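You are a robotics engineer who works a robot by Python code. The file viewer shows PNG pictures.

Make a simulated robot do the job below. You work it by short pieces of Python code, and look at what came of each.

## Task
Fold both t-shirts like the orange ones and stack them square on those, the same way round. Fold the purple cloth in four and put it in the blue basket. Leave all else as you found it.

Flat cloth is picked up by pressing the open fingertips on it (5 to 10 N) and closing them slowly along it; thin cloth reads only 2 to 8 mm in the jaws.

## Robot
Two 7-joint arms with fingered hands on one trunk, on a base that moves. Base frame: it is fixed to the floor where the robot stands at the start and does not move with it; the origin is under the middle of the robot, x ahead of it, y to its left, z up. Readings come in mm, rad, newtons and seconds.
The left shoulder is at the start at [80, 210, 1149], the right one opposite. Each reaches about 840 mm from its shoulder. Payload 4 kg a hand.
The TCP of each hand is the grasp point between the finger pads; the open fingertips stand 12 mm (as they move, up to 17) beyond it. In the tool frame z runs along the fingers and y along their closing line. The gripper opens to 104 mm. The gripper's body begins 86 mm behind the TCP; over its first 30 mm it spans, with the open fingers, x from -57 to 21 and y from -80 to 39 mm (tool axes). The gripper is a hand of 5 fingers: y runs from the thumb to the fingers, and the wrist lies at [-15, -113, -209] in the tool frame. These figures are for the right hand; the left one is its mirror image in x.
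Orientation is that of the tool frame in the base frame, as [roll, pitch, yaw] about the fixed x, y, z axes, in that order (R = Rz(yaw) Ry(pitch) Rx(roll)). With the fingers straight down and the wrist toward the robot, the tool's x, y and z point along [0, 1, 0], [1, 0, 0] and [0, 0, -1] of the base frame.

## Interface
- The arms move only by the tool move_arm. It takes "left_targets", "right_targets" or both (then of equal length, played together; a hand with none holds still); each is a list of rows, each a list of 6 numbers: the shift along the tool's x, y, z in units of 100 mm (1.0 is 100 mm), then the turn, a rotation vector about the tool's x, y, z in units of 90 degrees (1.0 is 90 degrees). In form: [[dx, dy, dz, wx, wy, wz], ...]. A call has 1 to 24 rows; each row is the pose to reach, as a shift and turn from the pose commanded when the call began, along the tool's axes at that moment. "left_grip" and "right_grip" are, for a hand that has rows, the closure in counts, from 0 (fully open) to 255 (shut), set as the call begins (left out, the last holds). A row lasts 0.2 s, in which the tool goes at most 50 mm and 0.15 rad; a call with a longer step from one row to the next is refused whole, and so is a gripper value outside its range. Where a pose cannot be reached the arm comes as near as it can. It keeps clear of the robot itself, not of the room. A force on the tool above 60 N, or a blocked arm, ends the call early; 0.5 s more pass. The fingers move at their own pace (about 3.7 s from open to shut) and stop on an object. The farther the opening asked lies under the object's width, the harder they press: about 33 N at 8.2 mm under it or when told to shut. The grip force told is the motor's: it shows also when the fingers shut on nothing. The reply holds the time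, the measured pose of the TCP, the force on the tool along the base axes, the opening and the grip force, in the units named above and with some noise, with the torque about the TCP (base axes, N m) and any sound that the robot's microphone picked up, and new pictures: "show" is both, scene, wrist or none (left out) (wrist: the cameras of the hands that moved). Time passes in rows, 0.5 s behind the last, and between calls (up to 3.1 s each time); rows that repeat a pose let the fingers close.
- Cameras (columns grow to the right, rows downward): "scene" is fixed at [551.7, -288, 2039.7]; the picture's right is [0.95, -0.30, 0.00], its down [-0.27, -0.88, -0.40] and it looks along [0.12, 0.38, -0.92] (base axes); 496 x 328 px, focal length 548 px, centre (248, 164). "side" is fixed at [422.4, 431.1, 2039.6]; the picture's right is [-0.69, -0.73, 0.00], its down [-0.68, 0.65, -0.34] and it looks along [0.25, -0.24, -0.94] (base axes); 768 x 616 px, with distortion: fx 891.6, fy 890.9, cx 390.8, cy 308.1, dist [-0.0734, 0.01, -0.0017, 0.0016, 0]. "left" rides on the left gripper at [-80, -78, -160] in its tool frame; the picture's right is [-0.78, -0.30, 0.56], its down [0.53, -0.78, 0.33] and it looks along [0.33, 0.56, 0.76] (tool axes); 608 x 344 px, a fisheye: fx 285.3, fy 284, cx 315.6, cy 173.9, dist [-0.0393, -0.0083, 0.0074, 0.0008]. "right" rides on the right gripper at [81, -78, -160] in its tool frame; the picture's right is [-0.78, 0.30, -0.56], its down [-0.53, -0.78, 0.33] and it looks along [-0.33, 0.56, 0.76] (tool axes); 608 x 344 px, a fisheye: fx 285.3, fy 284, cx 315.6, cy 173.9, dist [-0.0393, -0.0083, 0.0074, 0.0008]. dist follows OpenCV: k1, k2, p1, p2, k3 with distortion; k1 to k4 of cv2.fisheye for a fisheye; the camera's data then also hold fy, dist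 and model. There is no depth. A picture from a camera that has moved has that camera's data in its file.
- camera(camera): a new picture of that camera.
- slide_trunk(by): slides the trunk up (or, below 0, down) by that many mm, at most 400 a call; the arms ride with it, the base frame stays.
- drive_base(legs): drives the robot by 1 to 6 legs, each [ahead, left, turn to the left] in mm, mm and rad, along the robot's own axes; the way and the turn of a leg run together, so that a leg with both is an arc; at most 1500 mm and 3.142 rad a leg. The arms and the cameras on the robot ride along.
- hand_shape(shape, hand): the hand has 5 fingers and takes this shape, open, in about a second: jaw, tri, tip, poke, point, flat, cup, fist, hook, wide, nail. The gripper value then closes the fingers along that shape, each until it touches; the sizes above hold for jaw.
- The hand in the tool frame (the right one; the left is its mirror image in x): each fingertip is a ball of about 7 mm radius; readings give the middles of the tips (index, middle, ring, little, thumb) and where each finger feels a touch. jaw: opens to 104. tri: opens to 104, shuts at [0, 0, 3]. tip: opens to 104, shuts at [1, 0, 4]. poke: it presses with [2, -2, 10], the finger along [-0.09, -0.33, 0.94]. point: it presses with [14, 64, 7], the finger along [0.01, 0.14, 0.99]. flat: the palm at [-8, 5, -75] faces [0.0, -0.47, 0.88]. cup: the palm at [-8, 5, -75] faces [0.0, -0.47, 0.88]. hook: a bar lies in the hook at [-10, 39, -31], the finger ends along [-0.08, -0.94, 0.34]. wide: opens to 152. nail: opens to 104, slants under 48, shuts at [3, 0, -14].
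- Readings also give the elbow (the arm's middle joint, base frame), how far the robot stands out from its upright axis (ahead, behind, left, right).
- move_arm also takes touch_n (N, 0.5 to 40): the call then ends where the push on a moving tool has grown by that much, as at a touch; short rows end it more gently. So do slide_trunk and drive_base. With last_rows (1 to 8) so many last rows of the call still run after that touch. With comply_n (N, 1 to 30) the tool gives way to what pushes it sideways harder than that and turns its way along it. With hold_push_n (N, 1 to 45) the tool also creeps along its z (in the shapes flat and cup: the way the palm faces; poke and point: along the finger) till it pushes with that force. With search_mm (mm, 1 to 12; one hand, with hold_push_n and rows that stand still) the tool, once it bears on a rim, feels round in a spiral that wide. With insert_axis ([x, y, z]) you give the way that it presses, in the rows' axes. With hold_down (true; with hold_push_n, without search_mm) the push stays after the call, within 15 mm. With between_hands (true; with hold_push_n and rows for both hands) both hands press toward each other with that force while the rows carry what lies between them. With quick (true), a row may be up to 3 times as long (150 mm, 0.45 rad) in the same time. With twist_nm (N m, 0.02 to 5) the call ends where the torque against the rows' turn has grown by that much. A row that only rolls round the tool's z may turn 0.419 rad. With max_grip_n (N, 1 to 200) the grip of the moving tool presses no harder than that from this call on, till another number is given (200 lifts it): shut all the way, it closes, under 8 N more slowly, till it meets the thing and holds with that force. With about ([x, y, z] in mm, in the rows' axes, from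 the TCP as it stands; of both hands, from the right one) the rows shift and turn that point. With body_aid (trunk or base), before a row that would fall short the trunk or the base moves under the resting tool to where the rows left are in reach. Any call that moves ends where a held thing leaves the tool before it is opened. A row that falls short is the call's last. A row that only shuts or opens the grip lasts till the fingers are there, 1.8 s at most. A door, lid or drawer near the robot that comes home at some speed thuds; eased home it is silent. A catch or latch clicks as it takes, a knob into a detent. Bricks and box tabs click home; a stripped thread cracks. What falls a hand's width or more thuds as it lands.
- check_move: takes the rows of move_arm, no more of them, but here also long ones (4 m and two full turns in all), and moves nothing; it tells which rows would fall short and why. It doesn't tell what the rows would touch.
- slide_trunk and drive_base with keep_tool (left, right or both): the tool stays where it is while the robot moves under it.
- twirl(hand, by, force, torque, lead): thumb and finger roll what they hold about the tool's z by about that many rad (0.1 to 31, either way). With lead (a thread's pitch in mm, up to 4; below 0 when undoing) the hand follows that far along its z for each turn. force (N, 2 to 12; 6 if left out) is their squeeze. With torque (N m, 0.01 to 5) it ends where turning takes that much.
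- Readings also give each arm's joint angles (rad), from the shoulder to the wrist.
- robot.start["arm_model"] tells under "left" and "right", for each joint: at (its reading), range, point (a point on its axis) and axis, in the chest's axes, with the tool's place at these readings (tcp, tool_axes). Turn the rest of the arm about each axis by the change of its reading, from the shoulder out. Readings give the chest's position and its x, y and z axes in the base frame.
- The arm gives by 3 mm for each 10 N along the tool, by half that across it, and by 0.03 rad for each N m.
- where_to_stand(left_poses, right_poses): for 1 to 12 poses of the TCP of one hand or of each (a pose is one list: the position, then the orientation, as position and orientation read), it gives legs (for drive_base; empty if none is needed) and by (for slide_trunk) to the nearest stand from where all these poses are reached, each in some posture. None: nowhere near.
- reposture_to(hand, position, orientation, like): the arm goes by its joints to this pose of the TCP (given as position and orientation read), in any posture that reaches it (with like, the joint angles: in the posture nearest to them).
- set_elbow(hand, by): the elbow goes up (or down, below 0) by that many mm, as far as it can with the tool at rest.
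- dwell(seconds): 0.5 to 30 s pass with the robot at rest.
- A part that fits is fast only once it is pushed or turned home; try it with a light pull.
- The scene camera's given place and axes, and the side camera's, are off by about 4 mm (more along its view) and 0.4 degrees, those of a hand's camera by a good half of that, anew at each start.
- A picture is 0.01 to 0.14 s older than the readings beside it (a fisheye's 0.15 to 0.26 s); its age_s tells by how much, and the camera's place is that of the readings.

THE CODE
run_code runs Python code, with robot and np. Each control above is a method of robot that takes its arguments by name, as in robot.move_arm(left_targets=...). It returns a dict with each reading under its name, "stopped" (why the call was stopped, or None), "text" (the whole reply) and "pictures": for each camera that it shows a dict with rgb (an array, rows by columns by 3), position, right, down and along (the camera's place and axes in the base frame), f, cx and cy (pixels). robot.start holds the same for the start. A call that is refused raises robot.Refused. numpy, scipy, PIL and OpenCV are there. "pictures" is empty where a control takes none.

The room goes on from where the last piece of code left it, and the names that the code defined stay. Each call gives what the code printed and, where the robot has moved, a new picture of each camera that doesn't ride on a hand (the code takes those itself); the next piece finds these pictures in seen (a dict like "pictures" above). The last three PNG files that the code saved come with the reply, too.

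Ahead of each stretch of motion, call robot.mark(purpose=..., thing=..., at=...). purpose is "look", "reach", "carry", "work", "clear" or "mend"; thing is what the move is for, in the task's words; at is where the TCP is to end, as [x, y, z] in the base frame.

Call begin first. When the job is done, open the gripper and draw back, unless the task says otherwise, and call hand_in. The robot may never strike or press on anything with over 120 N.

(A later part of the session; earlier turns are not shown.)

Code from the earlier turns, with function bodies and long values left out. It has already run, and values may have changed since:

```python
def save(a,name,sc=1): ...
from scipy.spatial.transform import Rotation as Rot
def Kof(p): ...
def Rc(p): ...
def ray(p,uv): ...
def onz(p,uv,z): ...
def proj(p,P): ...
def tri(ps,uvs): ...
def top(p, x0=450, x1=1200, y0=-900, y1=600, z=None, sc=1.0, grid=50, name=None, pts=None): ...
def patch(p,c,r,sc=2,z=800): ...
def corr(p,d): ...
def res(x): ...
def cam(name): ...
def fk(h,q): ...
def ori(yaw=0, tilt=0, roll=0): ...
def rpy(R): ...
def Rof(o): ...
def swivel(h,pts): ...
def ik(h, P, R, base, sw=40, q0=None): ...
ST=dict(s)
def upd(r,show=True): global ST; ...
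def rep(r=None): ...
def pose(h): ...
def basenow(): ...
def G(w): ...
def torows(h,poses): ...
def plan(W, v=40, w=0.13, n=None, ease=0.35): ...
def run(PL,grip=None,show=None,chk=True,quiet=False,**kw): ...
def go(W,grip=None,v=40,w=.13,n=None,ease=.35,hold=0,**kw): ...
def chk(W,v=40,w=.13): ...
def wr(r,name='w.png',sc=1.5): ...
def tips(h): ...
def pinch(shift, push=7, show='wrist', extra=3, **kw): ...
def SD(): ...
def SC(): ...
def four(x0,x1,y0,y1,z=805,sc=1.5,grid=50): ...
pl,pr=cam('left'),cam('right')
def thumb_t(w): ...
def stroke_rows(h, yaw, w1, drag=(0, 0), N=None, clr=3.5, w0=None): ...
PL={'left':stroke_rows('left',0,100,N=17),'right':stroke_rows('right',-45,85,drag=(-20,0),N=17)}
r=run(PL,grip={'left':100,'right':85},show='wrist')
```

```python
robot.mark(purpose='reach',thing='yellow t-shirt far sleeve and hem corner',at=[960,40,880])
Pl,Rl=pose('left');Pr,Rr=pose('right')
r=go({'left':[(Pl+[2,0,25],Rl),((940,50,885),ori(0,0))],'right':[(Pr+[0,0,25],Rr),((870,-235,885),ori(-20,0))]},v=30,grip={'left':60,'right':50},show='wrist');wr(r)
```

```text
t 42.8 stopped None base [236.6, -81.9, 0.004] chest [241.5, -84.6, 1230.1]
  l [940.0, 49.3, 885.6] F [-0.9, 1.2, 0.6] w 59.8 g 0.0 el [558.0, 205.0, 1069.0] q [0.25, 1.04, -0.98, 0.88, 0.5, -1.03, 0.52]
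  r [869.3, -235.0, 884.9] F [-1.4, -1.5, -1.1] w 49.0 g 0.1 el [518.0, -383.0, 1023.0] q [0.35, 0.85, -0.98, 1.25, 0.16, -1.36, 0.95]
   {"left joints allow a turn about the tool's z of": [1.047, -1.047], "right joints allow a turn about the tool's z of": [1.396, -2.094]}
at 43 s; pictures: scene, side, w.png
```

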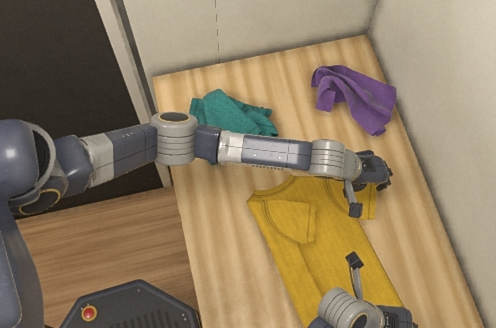

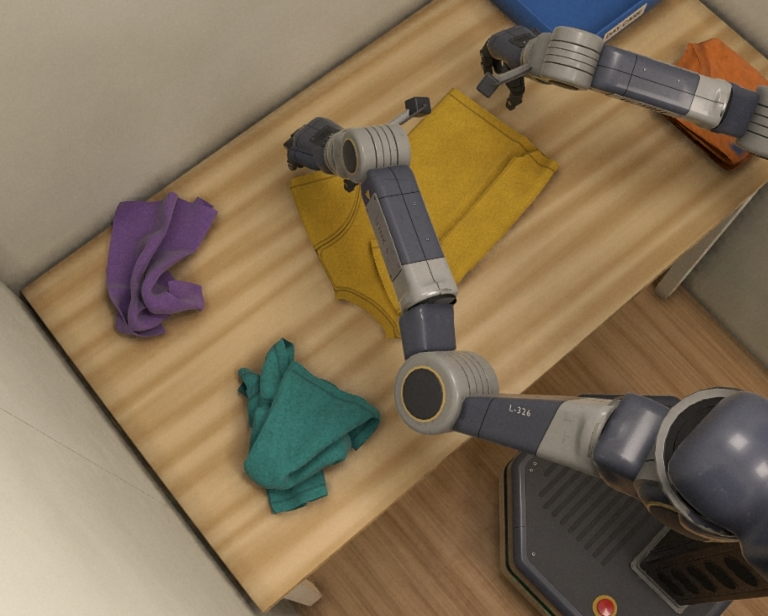

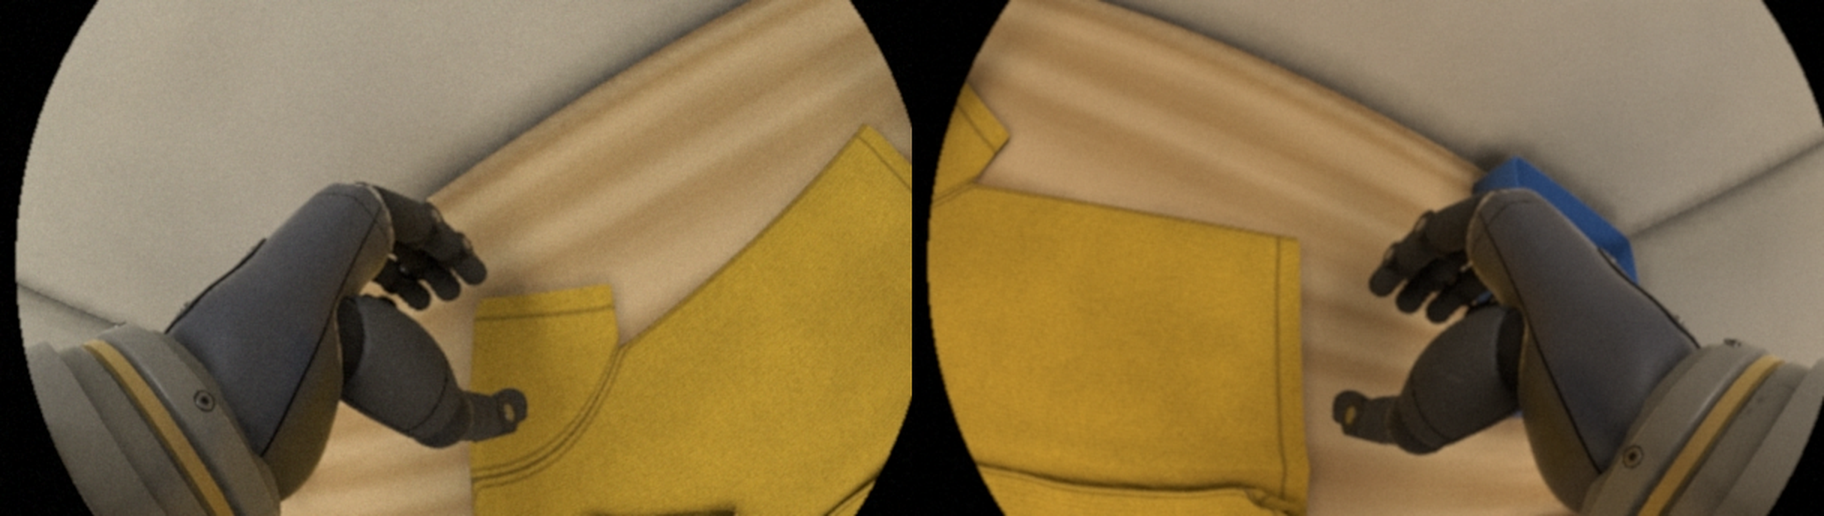

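```python
four(650,1050,-290,190,z=803,sc=2)
```

```text
at 43 s; pictures: t1.png, t2.png
```

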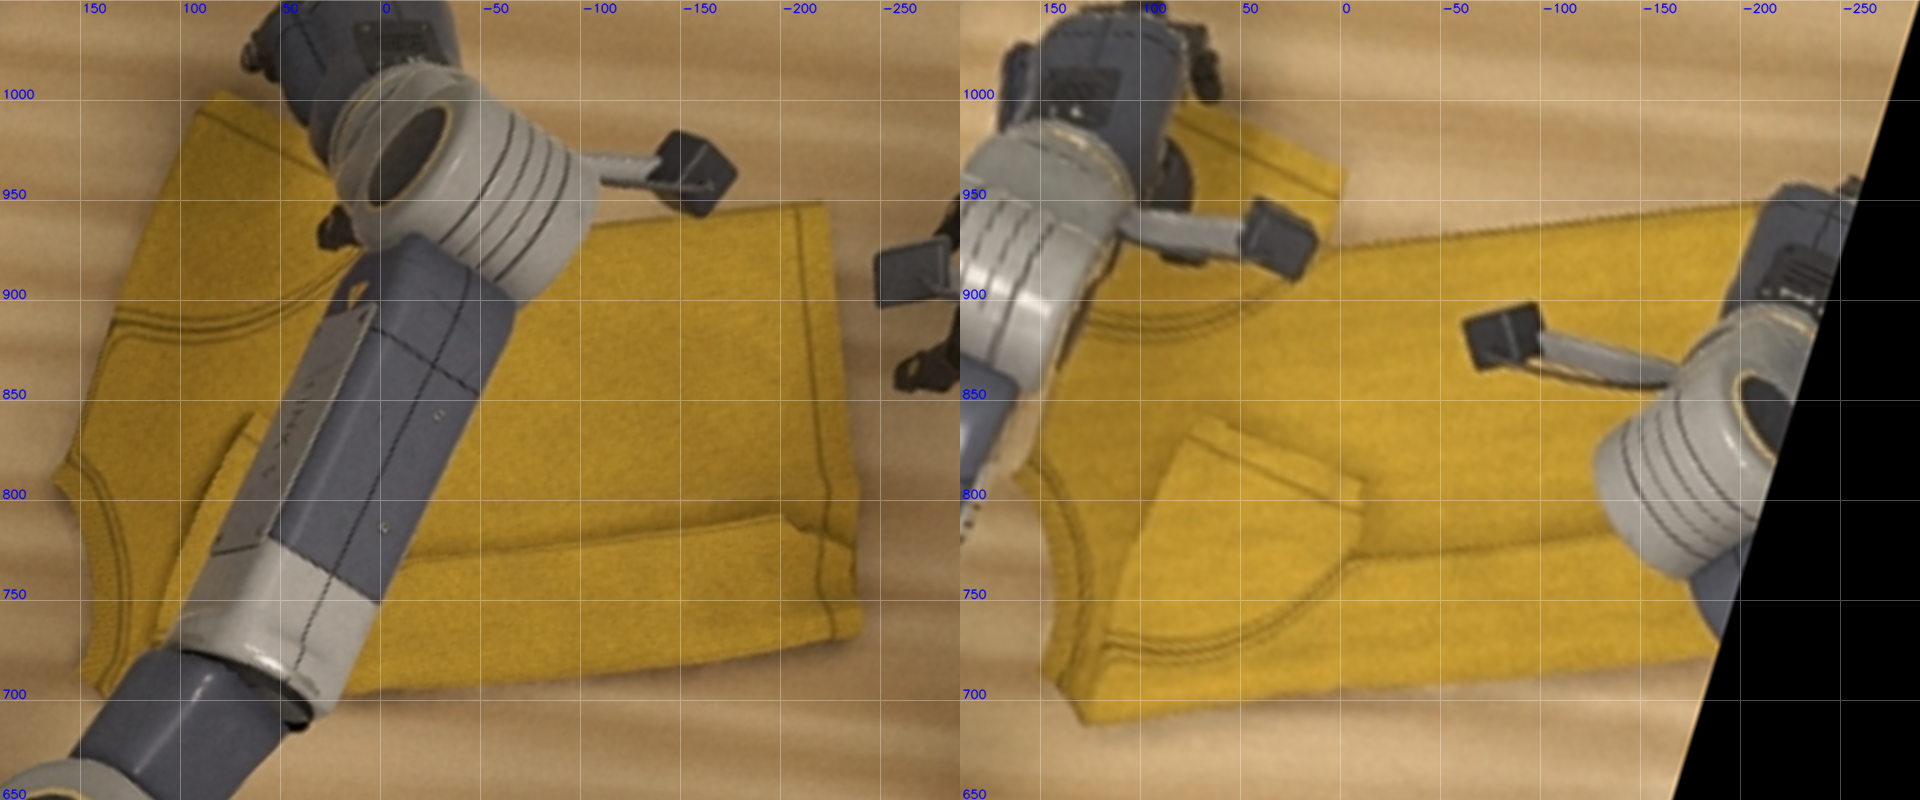

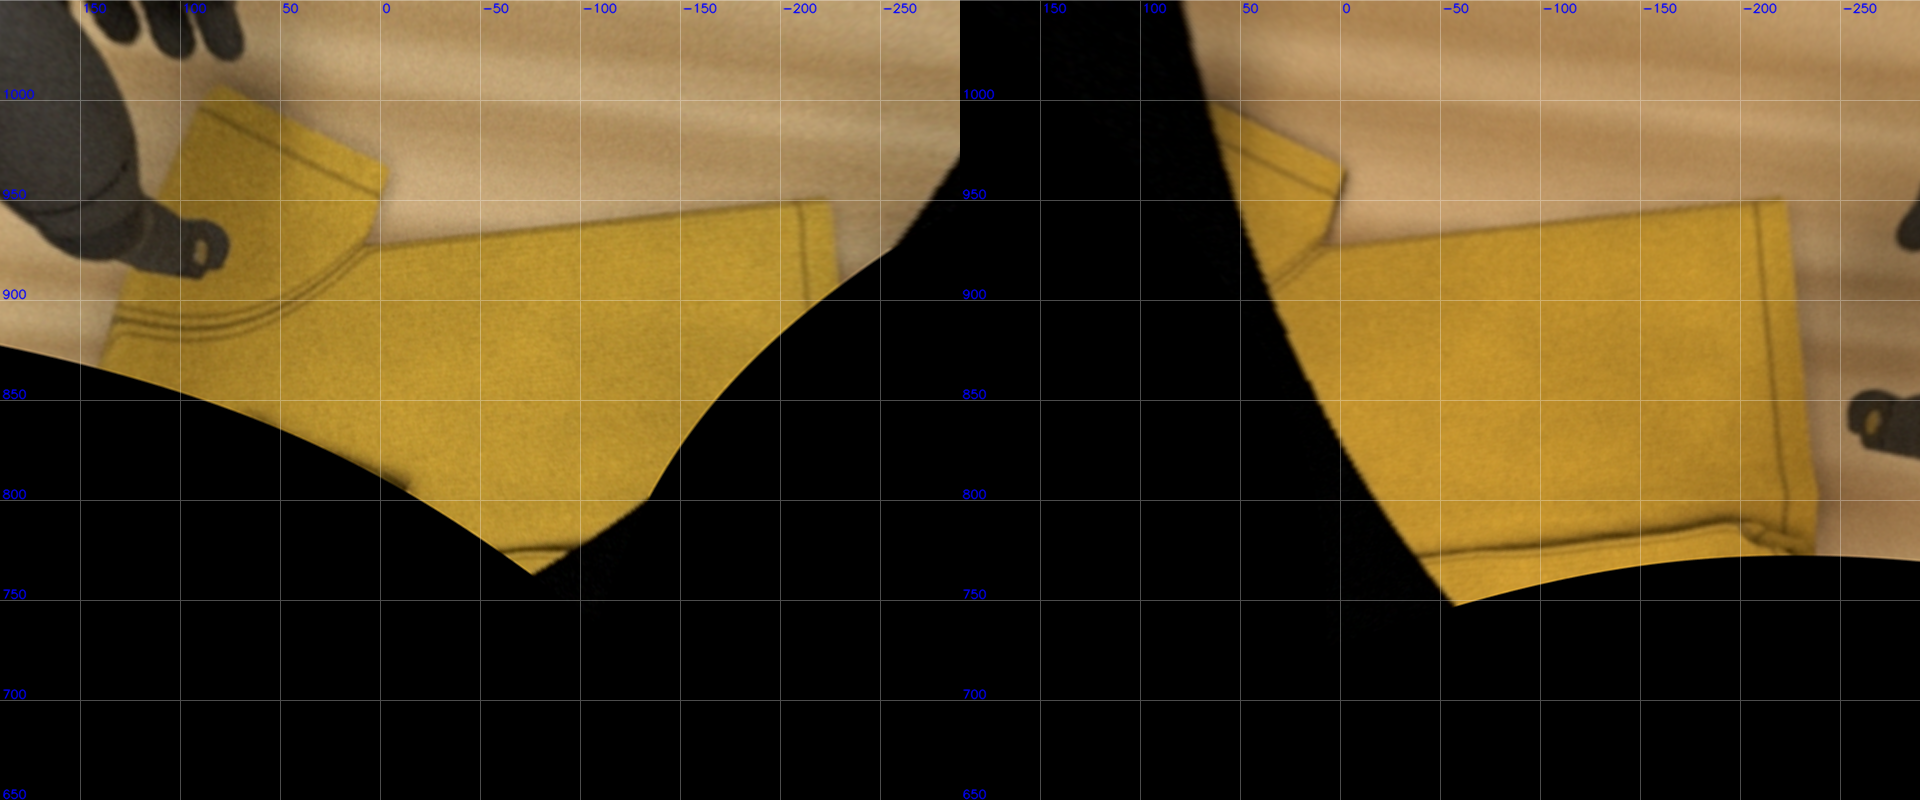

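```python
def pinch(shift,push=7,show='wrist',extra=3,**kw):
    ws={h:ST[h+'_gripper_width'] for h in shift}
    N=int(np.ceil(max(ws.values())/28/.2))+extra;a={}
    for h,f in shift.items():
        tot=f*(ws[h]/2+(3 if f>0 else -0.5))
        a[h+'_targets']=[[0,float(np.sign(tot)*min(abs(tot),abs(f)*2.9*(i+1.5)))/100,0,0,0,0] for i in range(N)];a[h+'_grip']=255
    if show:a['show']=show
    return upd(robot.move_arm(**a,hold_push_n=push,**kw))
def press(hs,n=5,f=7,**kw):
    a={h+'_targets':[[0]*6]*n for h in hs}
    return upd(robot.move_arm(**a,hold_push_n=f,**kw))
robot.mark(purpose='reach',thing='yellow t-shirt far sleeve and hem corner',at=[971,63,813])
Wf={'left':[((968,62,845),ori(-24)),((971,63,817),ori(-26))],'right':[((920,-203,845),ori(-37)),((927,-199.5,817),ori(-39))]}
chk(Wf)
r=go(Wf,grip={'left':24,'right':24},v=20,show='wrist')
a=top(r['pictures']['left'],900,1040,-10,130,z=803,sc=4,grid=20,pts=tips('left'));b=top(r['pictures']['right'],860,1000,-270,-130,z=802,sc=4,grid=20,pts=tips('right'))
save(np.hstack([a,b]),'t1.png')
```

```text
4 every row is in reach
left fingertips at the last pose, as now bent (base frame): [[1002.0, 42.0, 812.0], [1009.0, 57.0, 812.0], [1017.0, 71.0, 816.0], [1022.0, 85.0, 827.0], [937.0, 80.0, 813.0]]
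right fingertips at the last pose, as now bent (base frame): [[955.0, -214.0, 813.0], [944.0, -228.0, 813.0], [935.0, -241.0, 817.0], [927.0, -254.0, 829.0], [901.0, -178.0, 814.0]]
t 45.2 stopped None base [236.6, -81.9, 0.004] chest [242.2, -84.3, 1230.1]
  l [972.9, 63.7, 815.2] F [-0.4, 0.9, 1.7] w 23.0 g 0.1 el [584.0, 158.0, 1096.0] q [0.06, 1.16, -0.76, 0.18, 1.06, -0.72, -0.59]
  r [926.5, -198.7, 816.7] F [-0.3, -0.6, -1.8] w 23.4 g 0.1 el [569.0, -291.0, 1064.0] q [-0.07, 1.02, -0.88, 0.54, 0.09, -1.2, 1.35]
   {"left joints allow a turn about the tool's z of": [0.0, 0.0], "right joints allow a turn about the tool's z of": [0.175, -1.745]}
at 45 s; pictures: scene, side, t1.png
```

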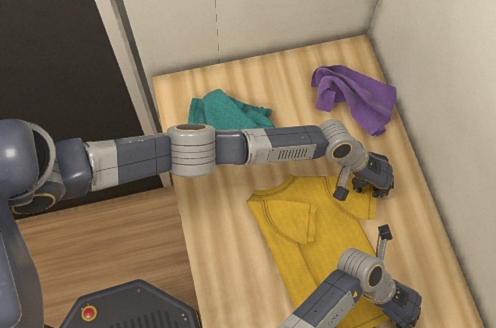

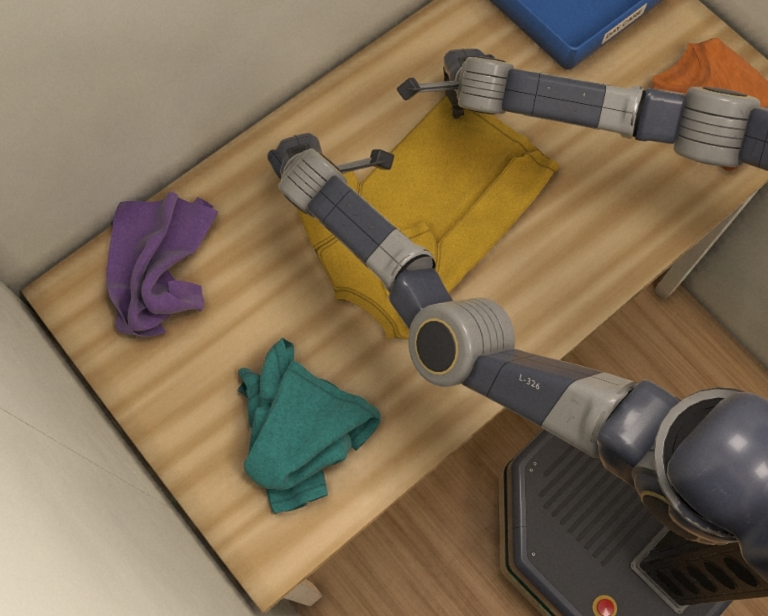

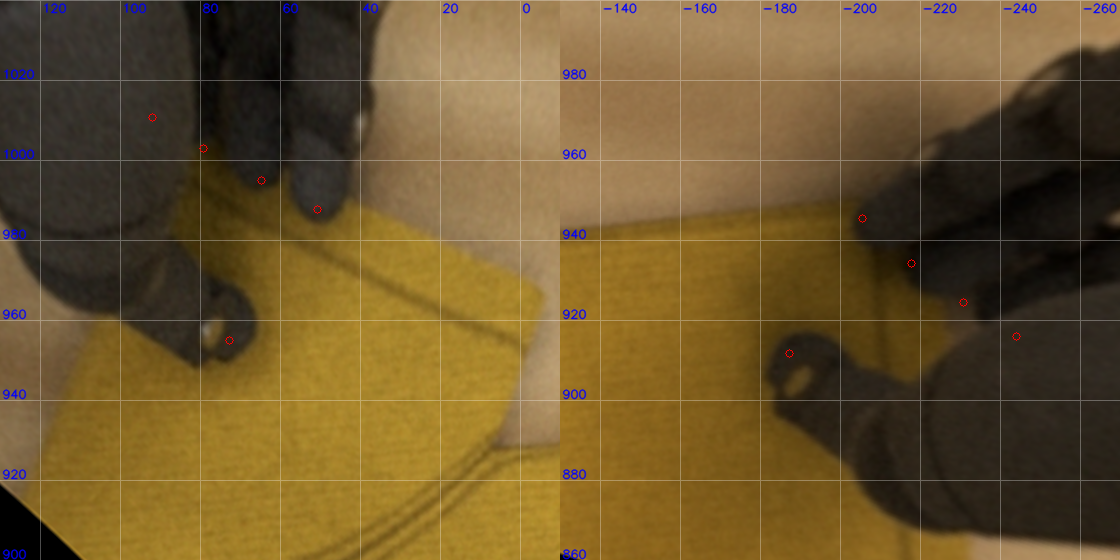

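```python
robot.mark(purpose='work',thing='yellow t-shirt: fold far side in',at=[755,50,832])
r=press(['left','right'],n=5)
r=pinch({'left':-1,'right':-1});wr(r);print(ST['left_fingertips'],ST['right_fingertips'])
```

```text
t 46.7 stopped None base [236.6, -81.9, 0.004] chest [240.0, -84.1, 1230.2]
  l [973.1, 63.5, 813.2] F [-0.4, 1.6, 5.5] w 24.1 g 0.1 el [586.0, 153.0, 1099.0] q [0.04, 1.17, -0.74, 0.14, 1.08, -0.7, -0.63]
  r [927.4, -199.1, 813.2] F [-2.4, -1.5, 7.5] w 23.4 g 0.1 el [569.0, -288.0, 1065.0] q [-0.08, 1.03, -0.87, 0.5, 0.09, -1.17, 1.35]
   {"left joints allow a turn about the tool's z of": [0.0, 0.0], "right joints allow a turn about the tool's z of": [0.175, -1.571]}
t 48.9 stopped None base [236.6, -81.9, 0.004] chest [239.8, -84.4, 1230.2]
  l [962.6, 67.0, 814.0] F [-1.9, 0.7, 9.0] w 0.0 g 32.6 el [573.0, 173.0, 1080.0] q [0.13, 1.1, -0.79, 0.32, 1.02, -0.74, -0.52]
  r [918.1, -191.8, 812.4] F [-1.6, 0.3, 5.4] w 0.0 g 32.9 el [565.0, -290.0, 1058.0] q [-0.08, 1.0, -0.88, 0.56, 0.08, -1.21, 1.37]
   {"left joints allow a turn about the tool's z of": [0.0, -1.047], "right joints allow a turn about the tool's z of": [0.349, -1.745]}
[[-5.6, 5.4, 5.7], [13.4, 5.3, 5.0], [27.0, 0.4, 0.9], [41.7, 0.7, -11.3], [1.9, -3.7, 3.8]] [[7.0, 0.6, 3.5], [-10.8, 0.2, 3.0], [-27.1, -0.9, -1.1], [-43.1, 1.1, -12.8], [-0.6, 0.5, 2.4]]
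at 49 s; pictures: scene, side, w.png
```

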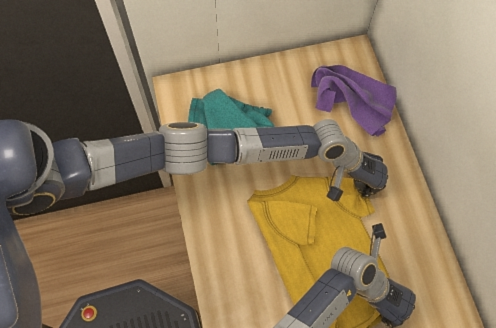

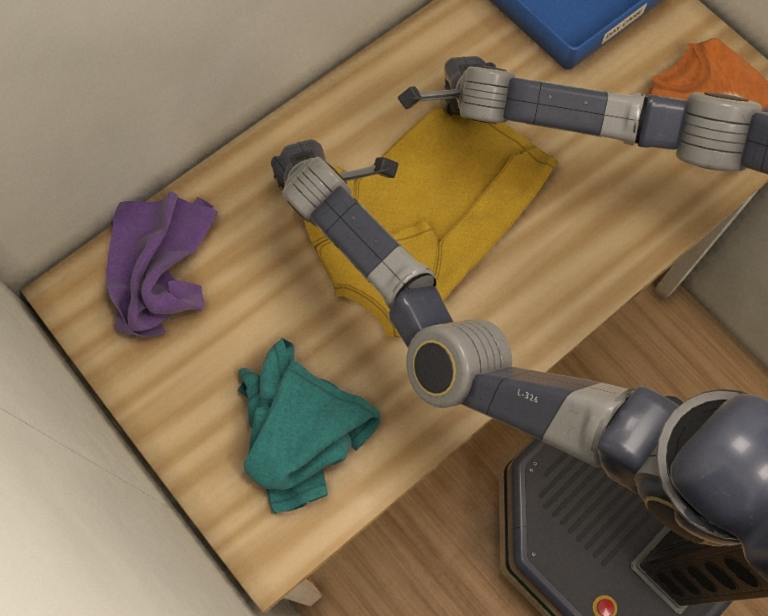

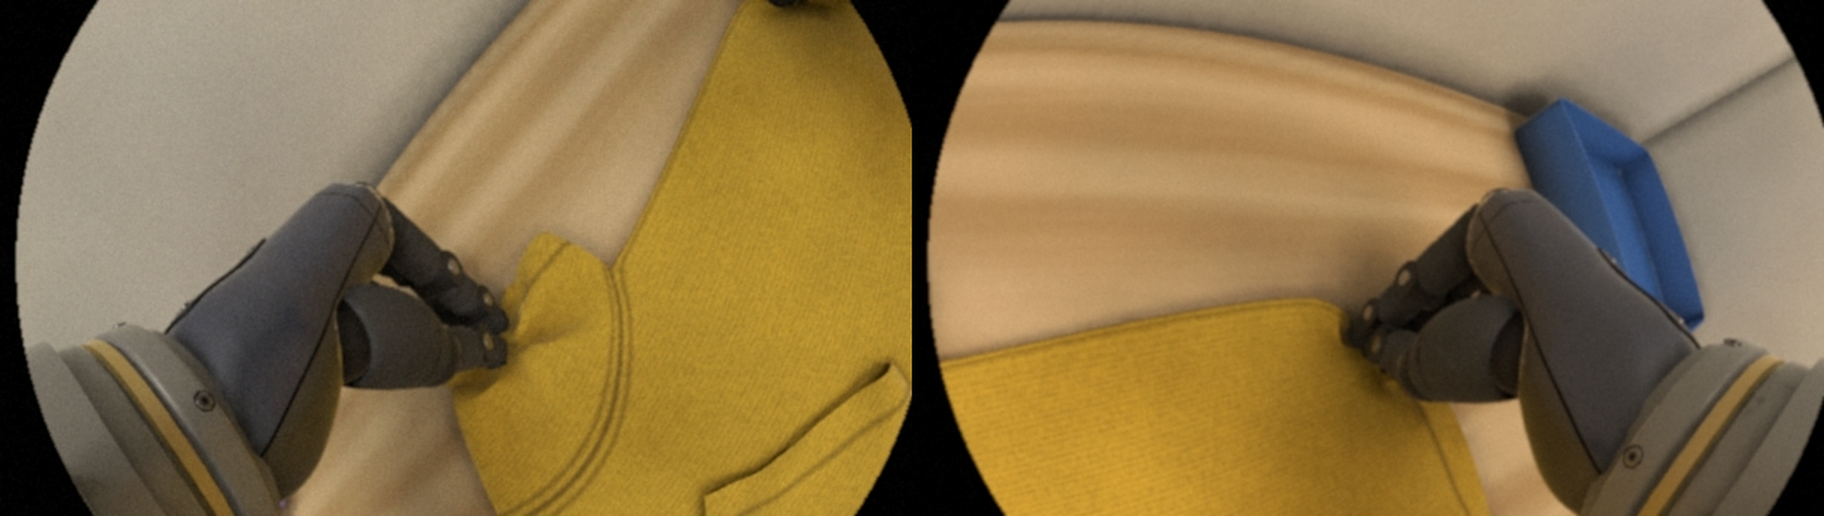

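```python
def frame(C,ang):
    a=np.radians(ang);u=np.array([np.cos(a),np.sin(a)]);v=np.array([-np.sin(a),np.cos(a)]);C=np.array(C,float)
    return (lambda U,V,Z: np.r_[C+U*u+V*v,Z]),(lambda P: np.array([(np.array(P[:2])-C)@u,(np.array(P[:2])-C)@v]))
F,Fi=frame((760,156),6.3)
def lean(yaw,axis_deg,t):
    # hand with heading yaw, leaned so that the fingers point toward direction axis_deg by t degrees
    a=np.radians(axis_deg);n=np.array([np.sin(a),-np.cos(a),0])
    return Rot.from_rotvec(n*np.radians(t)).as_matrix()@ori(yaw)
print(lean(0,0,30)[:,2],ori(0,30)[:,2])
W1={'left':[(F(160,-110.7,860),lean(-20,6,6)),(F(87,-110.7,895),lean(-8,6,18))],'right':[(F(109,-363,827),lean(-32,6,6)),(F(87,-363,841),lean(-12,6,18))]}
r=go(W1,v=22,show='wrist');wr(r)
```

```text
[ 0.5    0.    -0.866] [ 0.5    0.    -0.866]
t 51.0 stopped None base [236.6, -81.9, 0.004] chest [240.4, -84.7, 1229.5]
  l [856.0, 57.1, 890.4] F [0.1, 2.1, -0.9] w 0.0 g 32.7 el [433.0, 220.0, 969.0] q [0.56, 0.55, -0.99, 1.52, 0.08, -0.94, 0.38]
  r [885.4, -195.4, 837.8] F [-0.8, -0.2, 1.0] w 0.0 g 33.0 el [473.0, -377.0, 986.0] q [0.39, 0.65, -1.11, 1.25, -0.18, -0.93, 1.12]
   {"left joints allow a turn about the tool's z of": [2.967, -2.793], "right joints allow a turn about the tool's z of": [1.745, -0.873]}
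at 51 s; pictures: scene, side, w.png
```

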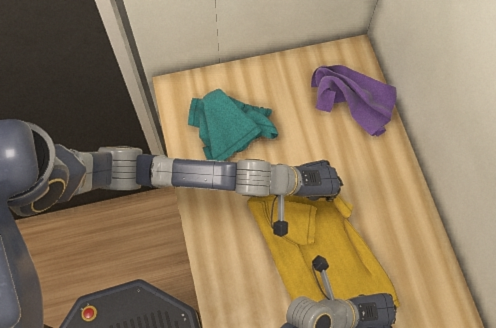

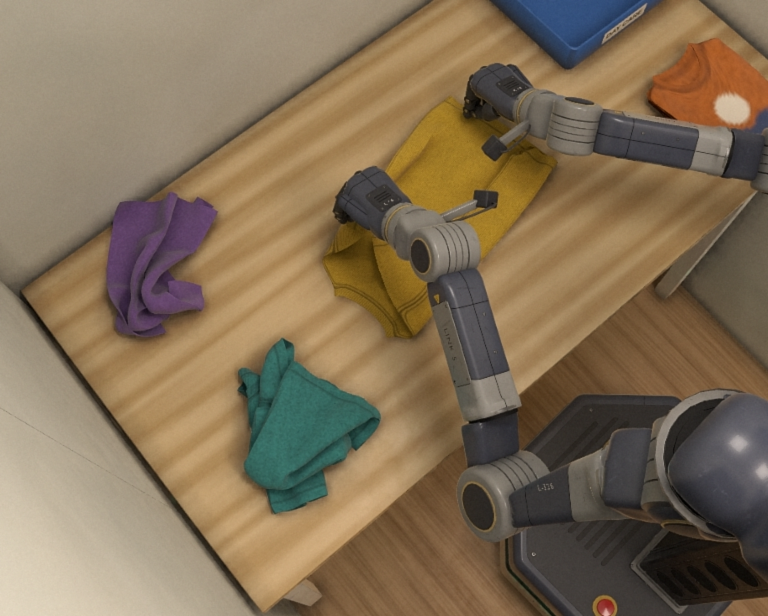

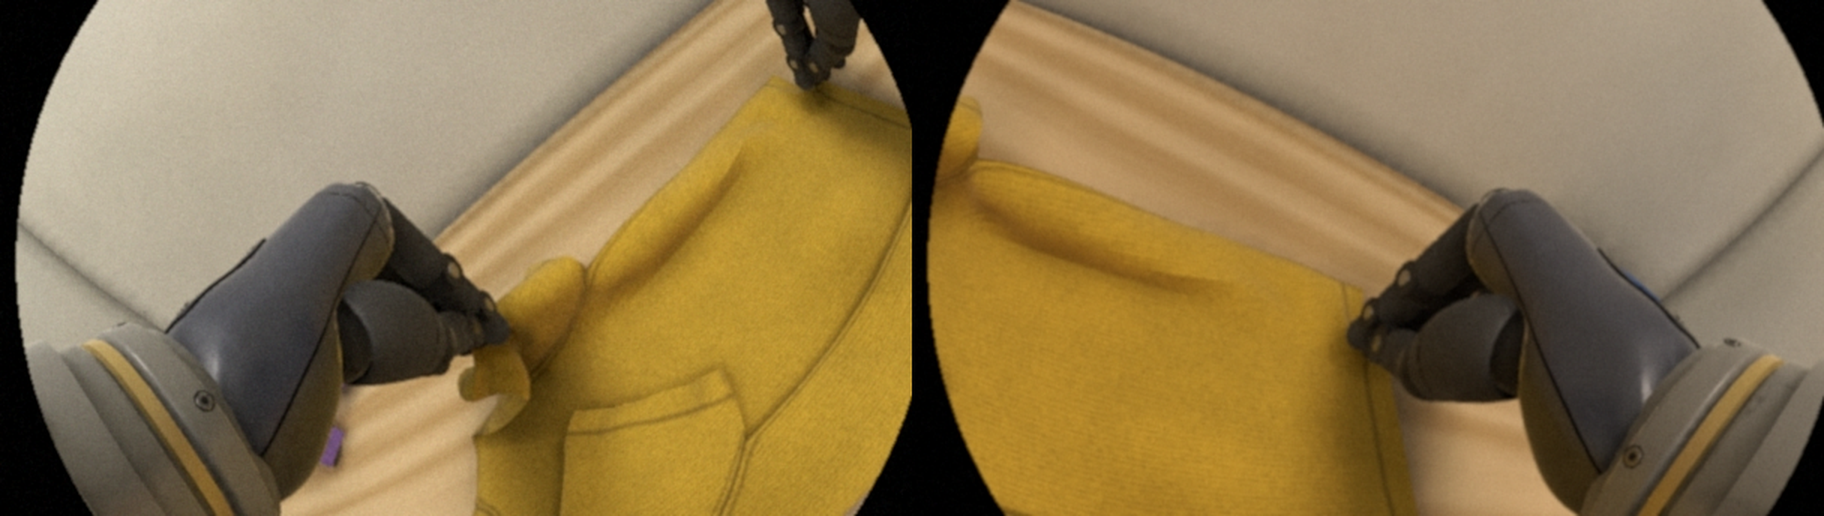

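```python
four(650,1050,-290,190,z=803,sc=2);print(ST['left_fingertips'],ST['right_fingertips'])
```

```text
[[-5.9, 1.4, 2.9], [13.0, 5.1, 6.5], [27.0, 0.4, 0.9], [41.7, 0.7, -11.3], [3.3, 4.9, 1.3]] [[7.0, 0.6, 3.5], [-10.8, 0.2, 3.0], [-27.1, -0.9, -1.1], [-43.1, 1.1, -12.8], [-0.7, 1.3, 1.4]]
at 52 s; pictures: t1.png, t2.png
```

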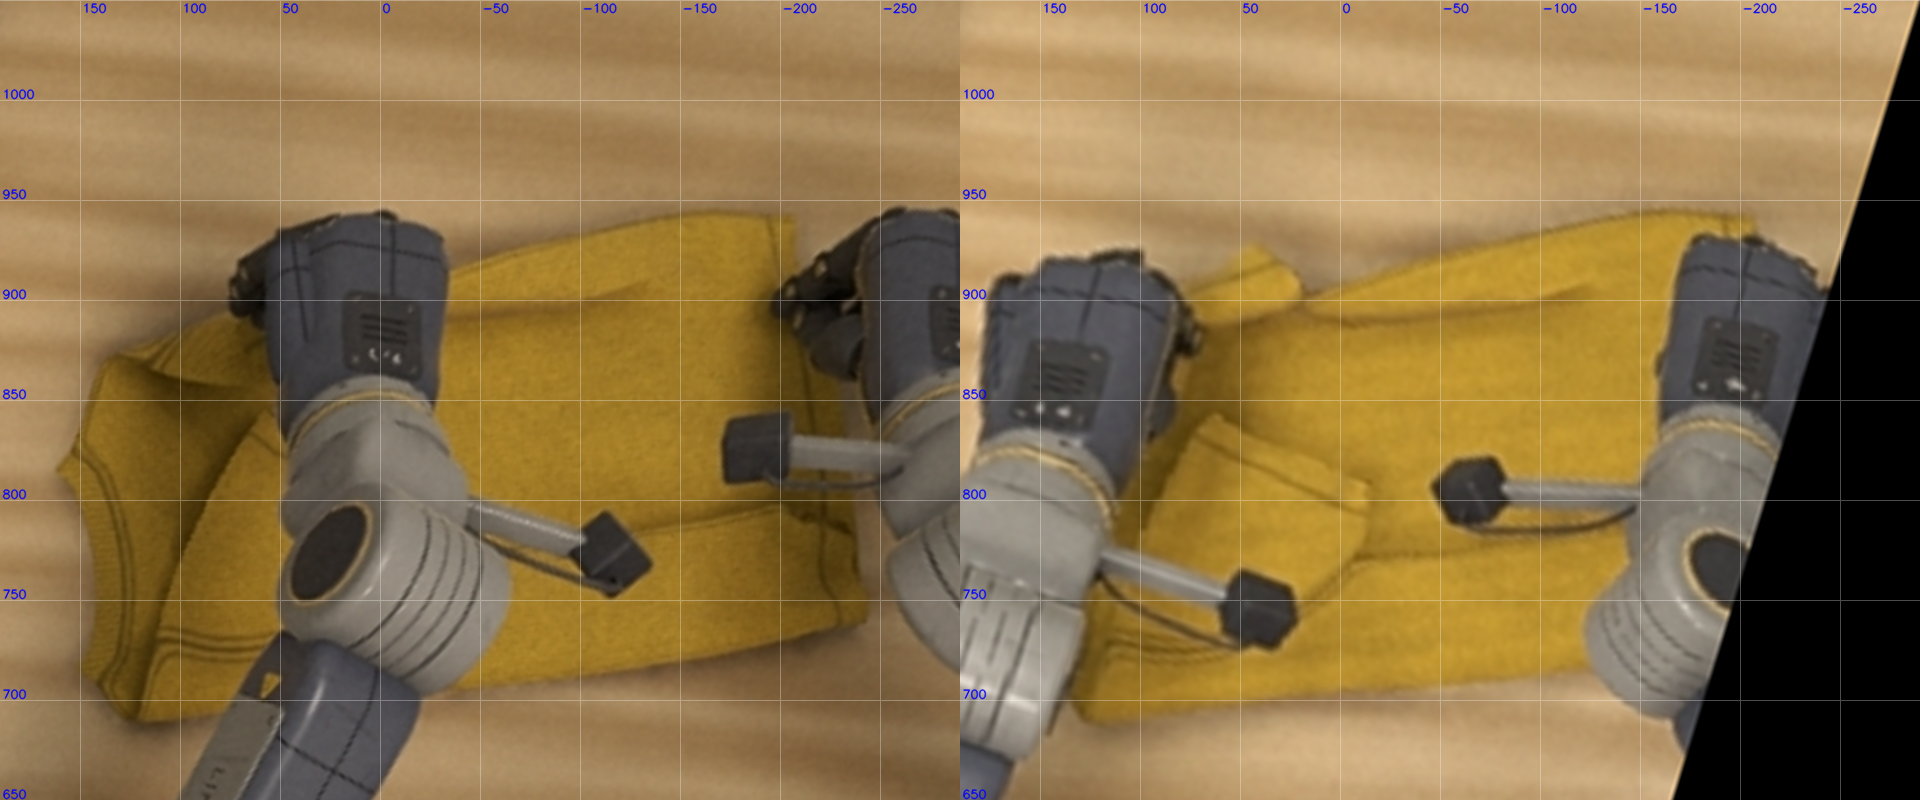

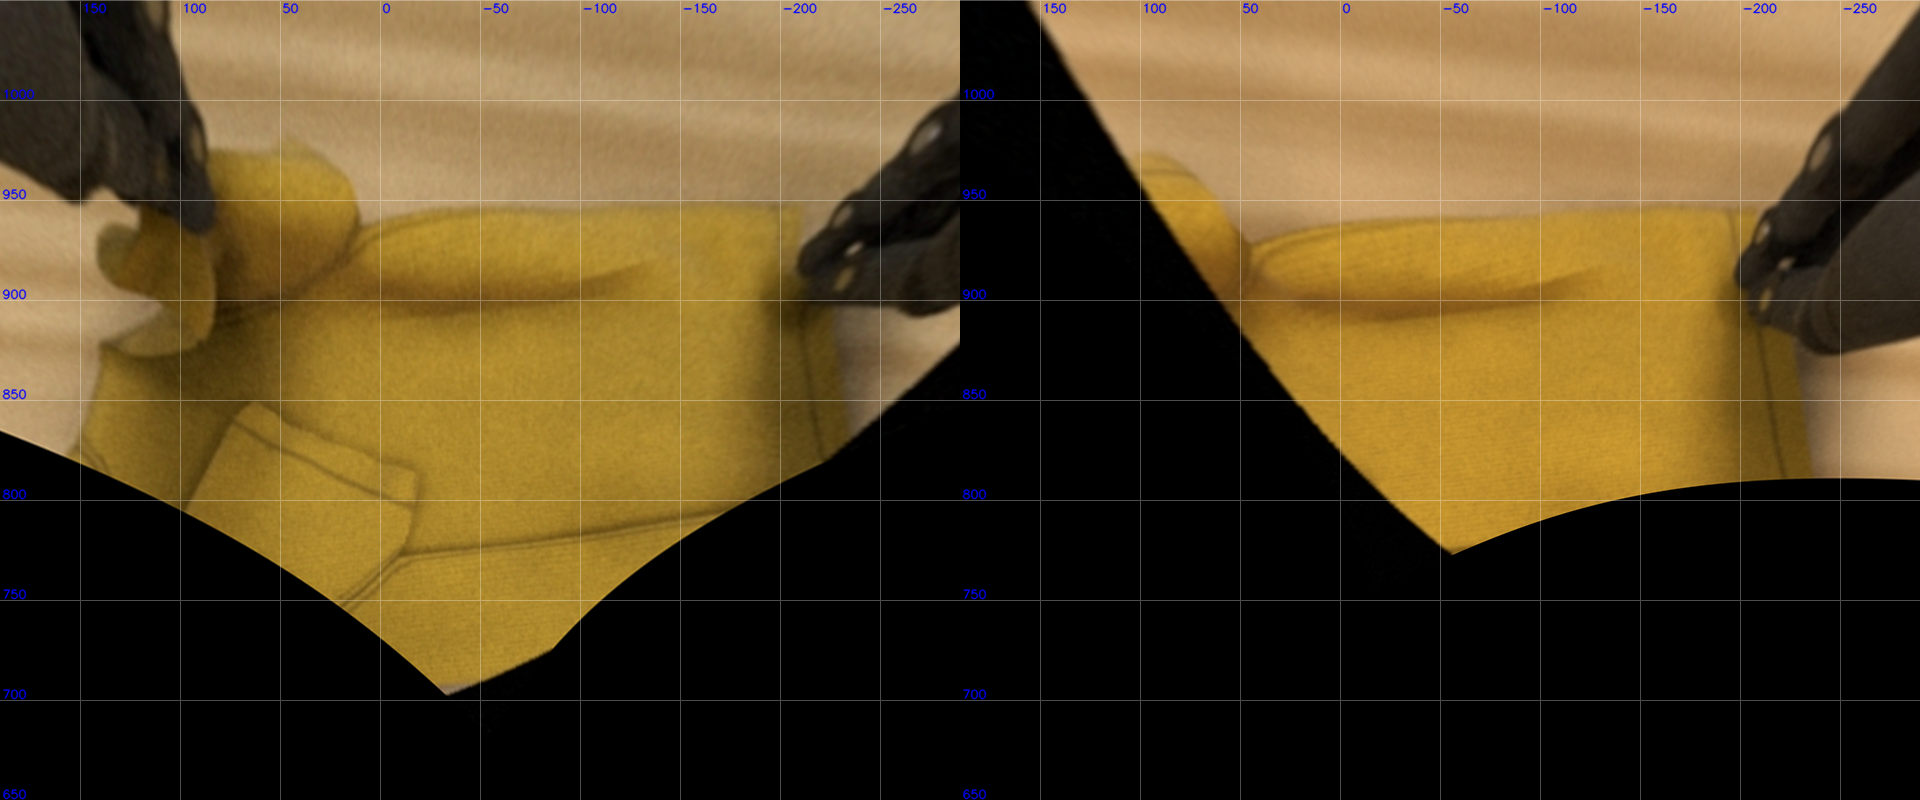

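```python
robot.mark(purpose='mend',thing='yellow t-shirt: grip far hem corner again',at=[918,-179,813])
Wf={'left':[(F(125,-110.7,882),lean(-12,6,12)),(F(155,-110.7,858),lean(-15,6,6))],'right':[((912,-182,842),ori(-50)),((917.6,-178.8,818),ori(-58))]}
chk(Wf)
r=go(Wf,grip={'right':34},v=20,show='wrist')
b=top(r['pictures']['right'],860,1000,-250,-110,z=802,sc=4,grid=20,pts=tips('right'));save(b,'t1.png');wr(r)
```

```text
8 every row is in reach
left fingertips at the last pose, as now bent (base frame): [[927.0, 57.0, 854.0], [936.0, 75.0, 853.0], [934.0, 89.0, 859.0], [937.0, 103.0, 872.0], [933.0, 65.0, 858.0]]
right fingertips at the last pose, as now bent (base frame): [[927.0, -178.0, 812.0], [910.0, -188.0, 814.0], [897.0, -196.0, 818.0], [884.0, -206.0, 830.0], [916.0, -177.0, 816.0]]
t 54.0 stopped None base [236.6, -81.9, 0.004] chest [241.8, -83.9, 1230.1]
  l [927.0, 63.6, 858.8] F [-1.2, 1.7, 1.7] w 0.0 g 33.1 el [521.0, 220.0, 1030.0] q [0.36, 0.88, -0.91, 0.98, 0.53, -0.88, 0.12]
  r [919.3, -177.5, 817.6] F [-1.0, -0.5, 1.9] w 32.8 g 0.1 el [581.0, -214.0, 1108.0] q [-0.34, 1.2, -0.75, 0.07, 0.05, -1.22, 1.65]
   {"left joints allow a turn about the tool's z of": [1.047, -1.047], "right joints allow a turn about the tool's z of": [0.0, -2.094]}
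at 54 s; pictures: scene, side, t1.png, w.png
```

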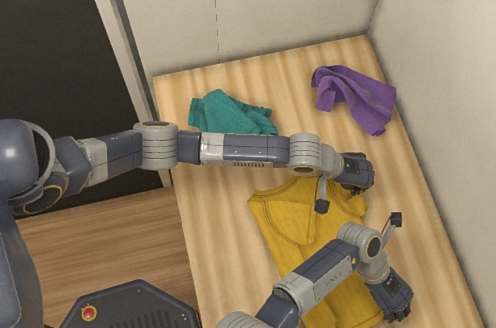

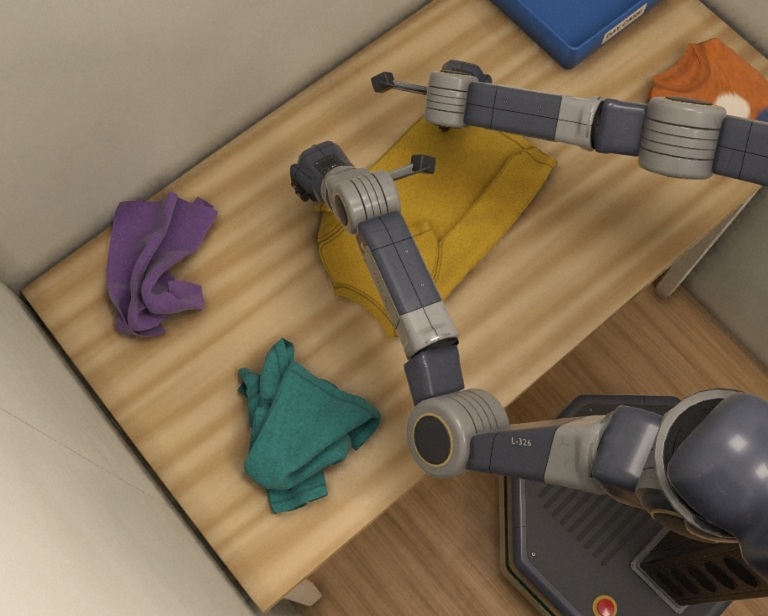

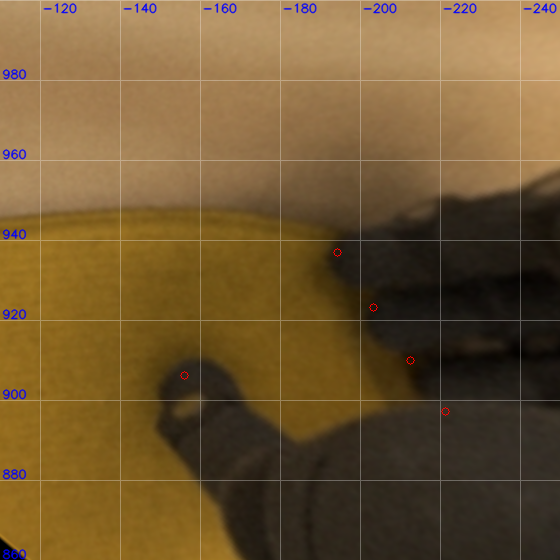

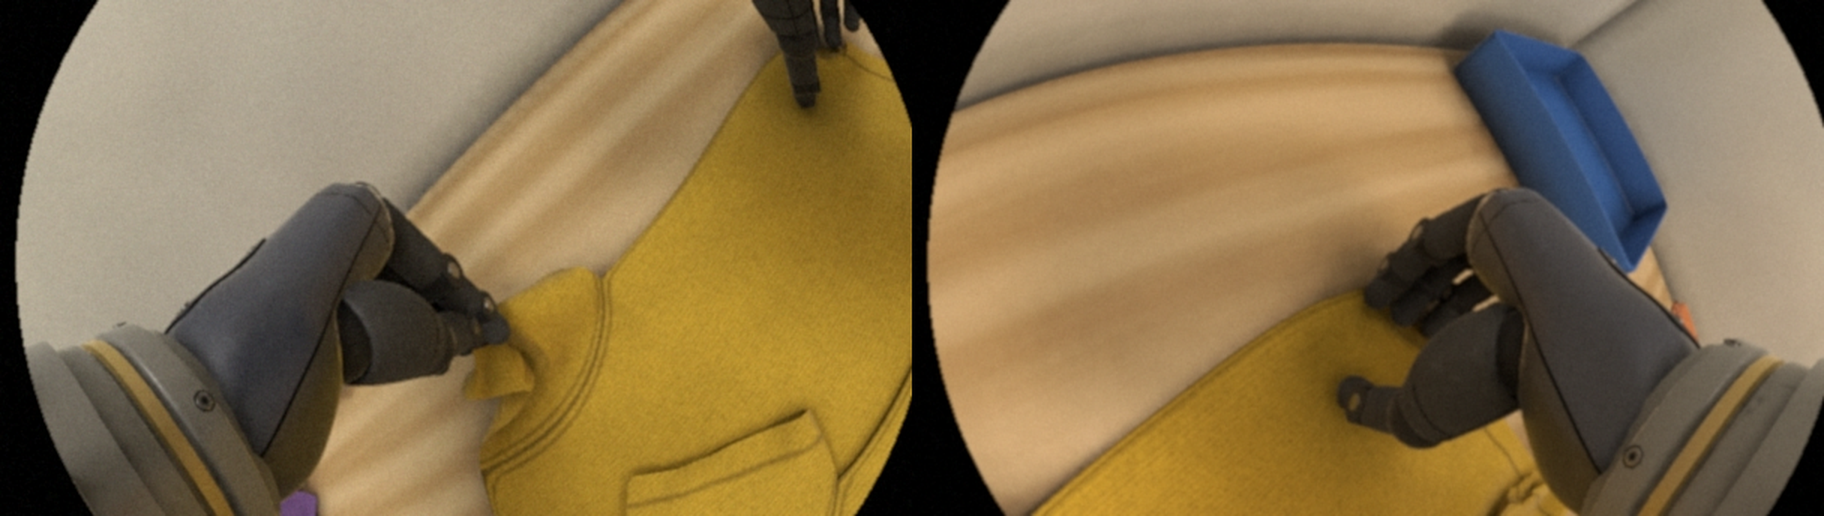

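```python
r=go({'right':[((916,-178,816),ori(-58))]},n=5,hold_push_n=7)
r=pinch({'right':-1},max_grip_n=16);wr(r);print(ST['right_fingertips'])
```

```text
t 55.6 stopped None base [236.6, -81.9, 0.004] chest [241.2, -83.5, 1230.2]
  l [927.2, 64.0, 857.7] F [-1.6, 0.9, 1.4] w 0.0 g 32.7 el [521.0, 219.0, 1030.0] q [0.36, 0.88, -0.91, 0.98, 0.53, -0.87, 0.12]
  r [917.9, -177.4, 812.9] F [-0.4, 0.3, 7.4] w 35.3 g 0.0 el [580.0, -214.0, 1106.0] q [-0.35, 1.19, -0.75, 0.06, 0.05, -1.21, 1.65]
   {"right joints allow a turn about the tool's z of": [0.0, -2.094]}
t 57.9 stopped None base [236.6, -81.9, 0.004] chest [241.0, -83.6, 1230.1]
  l [926.8, 64.1, 858.1] F [-2.0, 1.2, 0.4] w 0.0 g 33.4 el [521.0, 219.0, 1030.0] q [0.36, 0.88, -0.91, 0.98, 0.53, -0.87, 0.12]
  r [907.7, -163.5, 813.9] F [-1.4, -0.5, 8.0] w 0.0 g 15.8 el [576.0, -217.0, 1096.0] q [-0.34, 1.16, -0.76, 0.17, 0.04, -1.28, 1.68]
   {"right joints allow a turn about the tool's z of": [0.0, -2.094]}
[[6.8, 5.7, 4.9], [-11.5, 4.1, 5.0], [-28.0, 0.4, 1.1], [-43.3, 2.1, -11.5], [-0.2, -10.4, 3.9]]
at 58 s; pictures: scene, side, w.png
```

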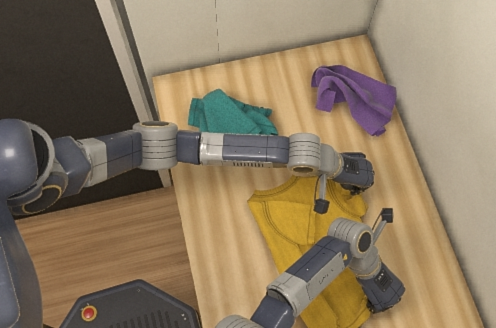

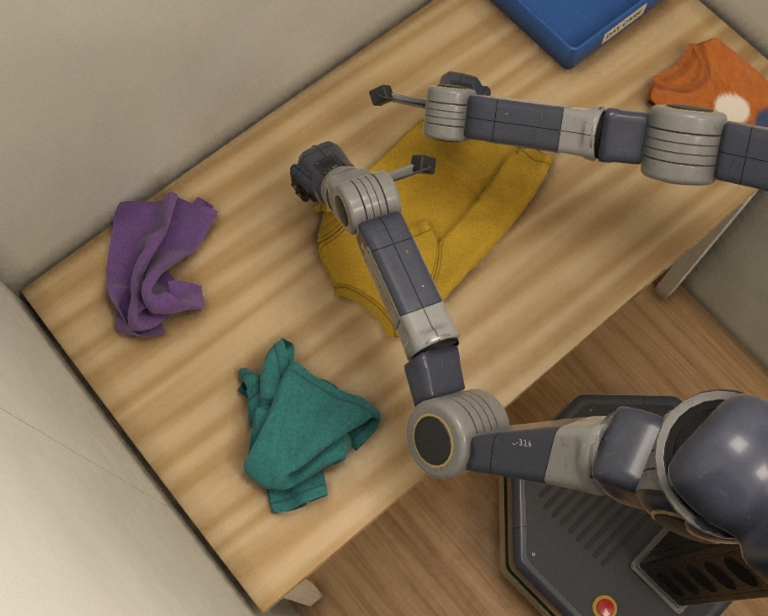

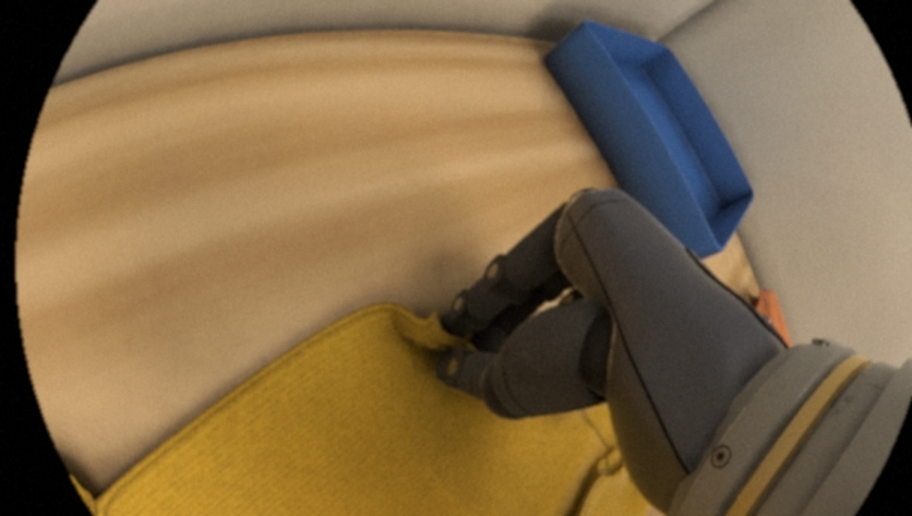

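```python
robot.mark(purpose='work',thing='yellow t-shirt: fold far side in',at=[755,45,834])
W1={'left':[(F(130,-110.7,880),lean(-12,6,10)),(F(87,-110.7,893),lean(-8,6,16)),(F(25,-110.7,875),lean(-2,6,24)),(F(-12,-110.7,836),lean(3,6,30))],
    'right':[(F(106,-334,830),lean(-48,6,8)),(F(87,-335,842),lean(-32,6,16)),(F(64,-336,838),lean(-16,6,24)),(F(52,-336,829),lean(-5,6,30))]}
chk(W1)
r=go(W1,v=22,show='wrist');wr(r);print(ST['left_fingertips'],ST['right_fingertips'])
```

```text
9 every row is in reach
left fingertips at the last pose, as now bent (base frame): [[763.0, 38.0, 834.0], [767.0, 57.0, 833.0], [759.0, 71.0, 836.0], [753.0, 85.0, 848.0], [765.0, 47.0, 837.0]]
right fingertips at the last pose, as now bent (base frame): [[855.0, -168.0, 825.0], [852.0, -185.0, 823.0], [845.0, -201.0, 822.0], [840.0, -217.0, 833.0], [840.0, -172.0, 818.0]]
t 60.8 stopped None base [236.6, -81.9, 0.004] chest [240.2, -84.5, 1229.2]
  l [760.9, 43.7, 835.9] F [-0.4, 1.8, 2.0] w 0.0 g 33.0 el [260.0, 89.0, 936.0] q [0.82, -0.18, -0.99, 1.69, -0.64, -0.48, 0.5]
  r [846.3, -173.5, 826.3] F [0.2, -0.7, 1.6] w 0.0 g 15.8 el [409.1, -379.0, 956.0] q [0.6, 0.44, -1.31, 1.37, -0.6, -0.74, 1.3]
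   {"left joints allow a turn about the tool's z of": [0.0, -1.571], "right joints allow a turn about the tool's z of": [2.443, -5.934]}
[[-5.9, 0.1, 4.1], [13.0, 5.1, 6.5], [27.0, 0.4, 0.9], [41.7, 0.7, -11.3], [3.2, 5.9, 0.9]] [[6.1, 6.6, 4.8], [-11.5, 4.1, 5.0], [-28.0, 0.4, 1.1], [-43.3, 2.1, -11.5], [0.8, -8.5, 3.2]]
at 61 s; pictures: scene, side, w.png
```

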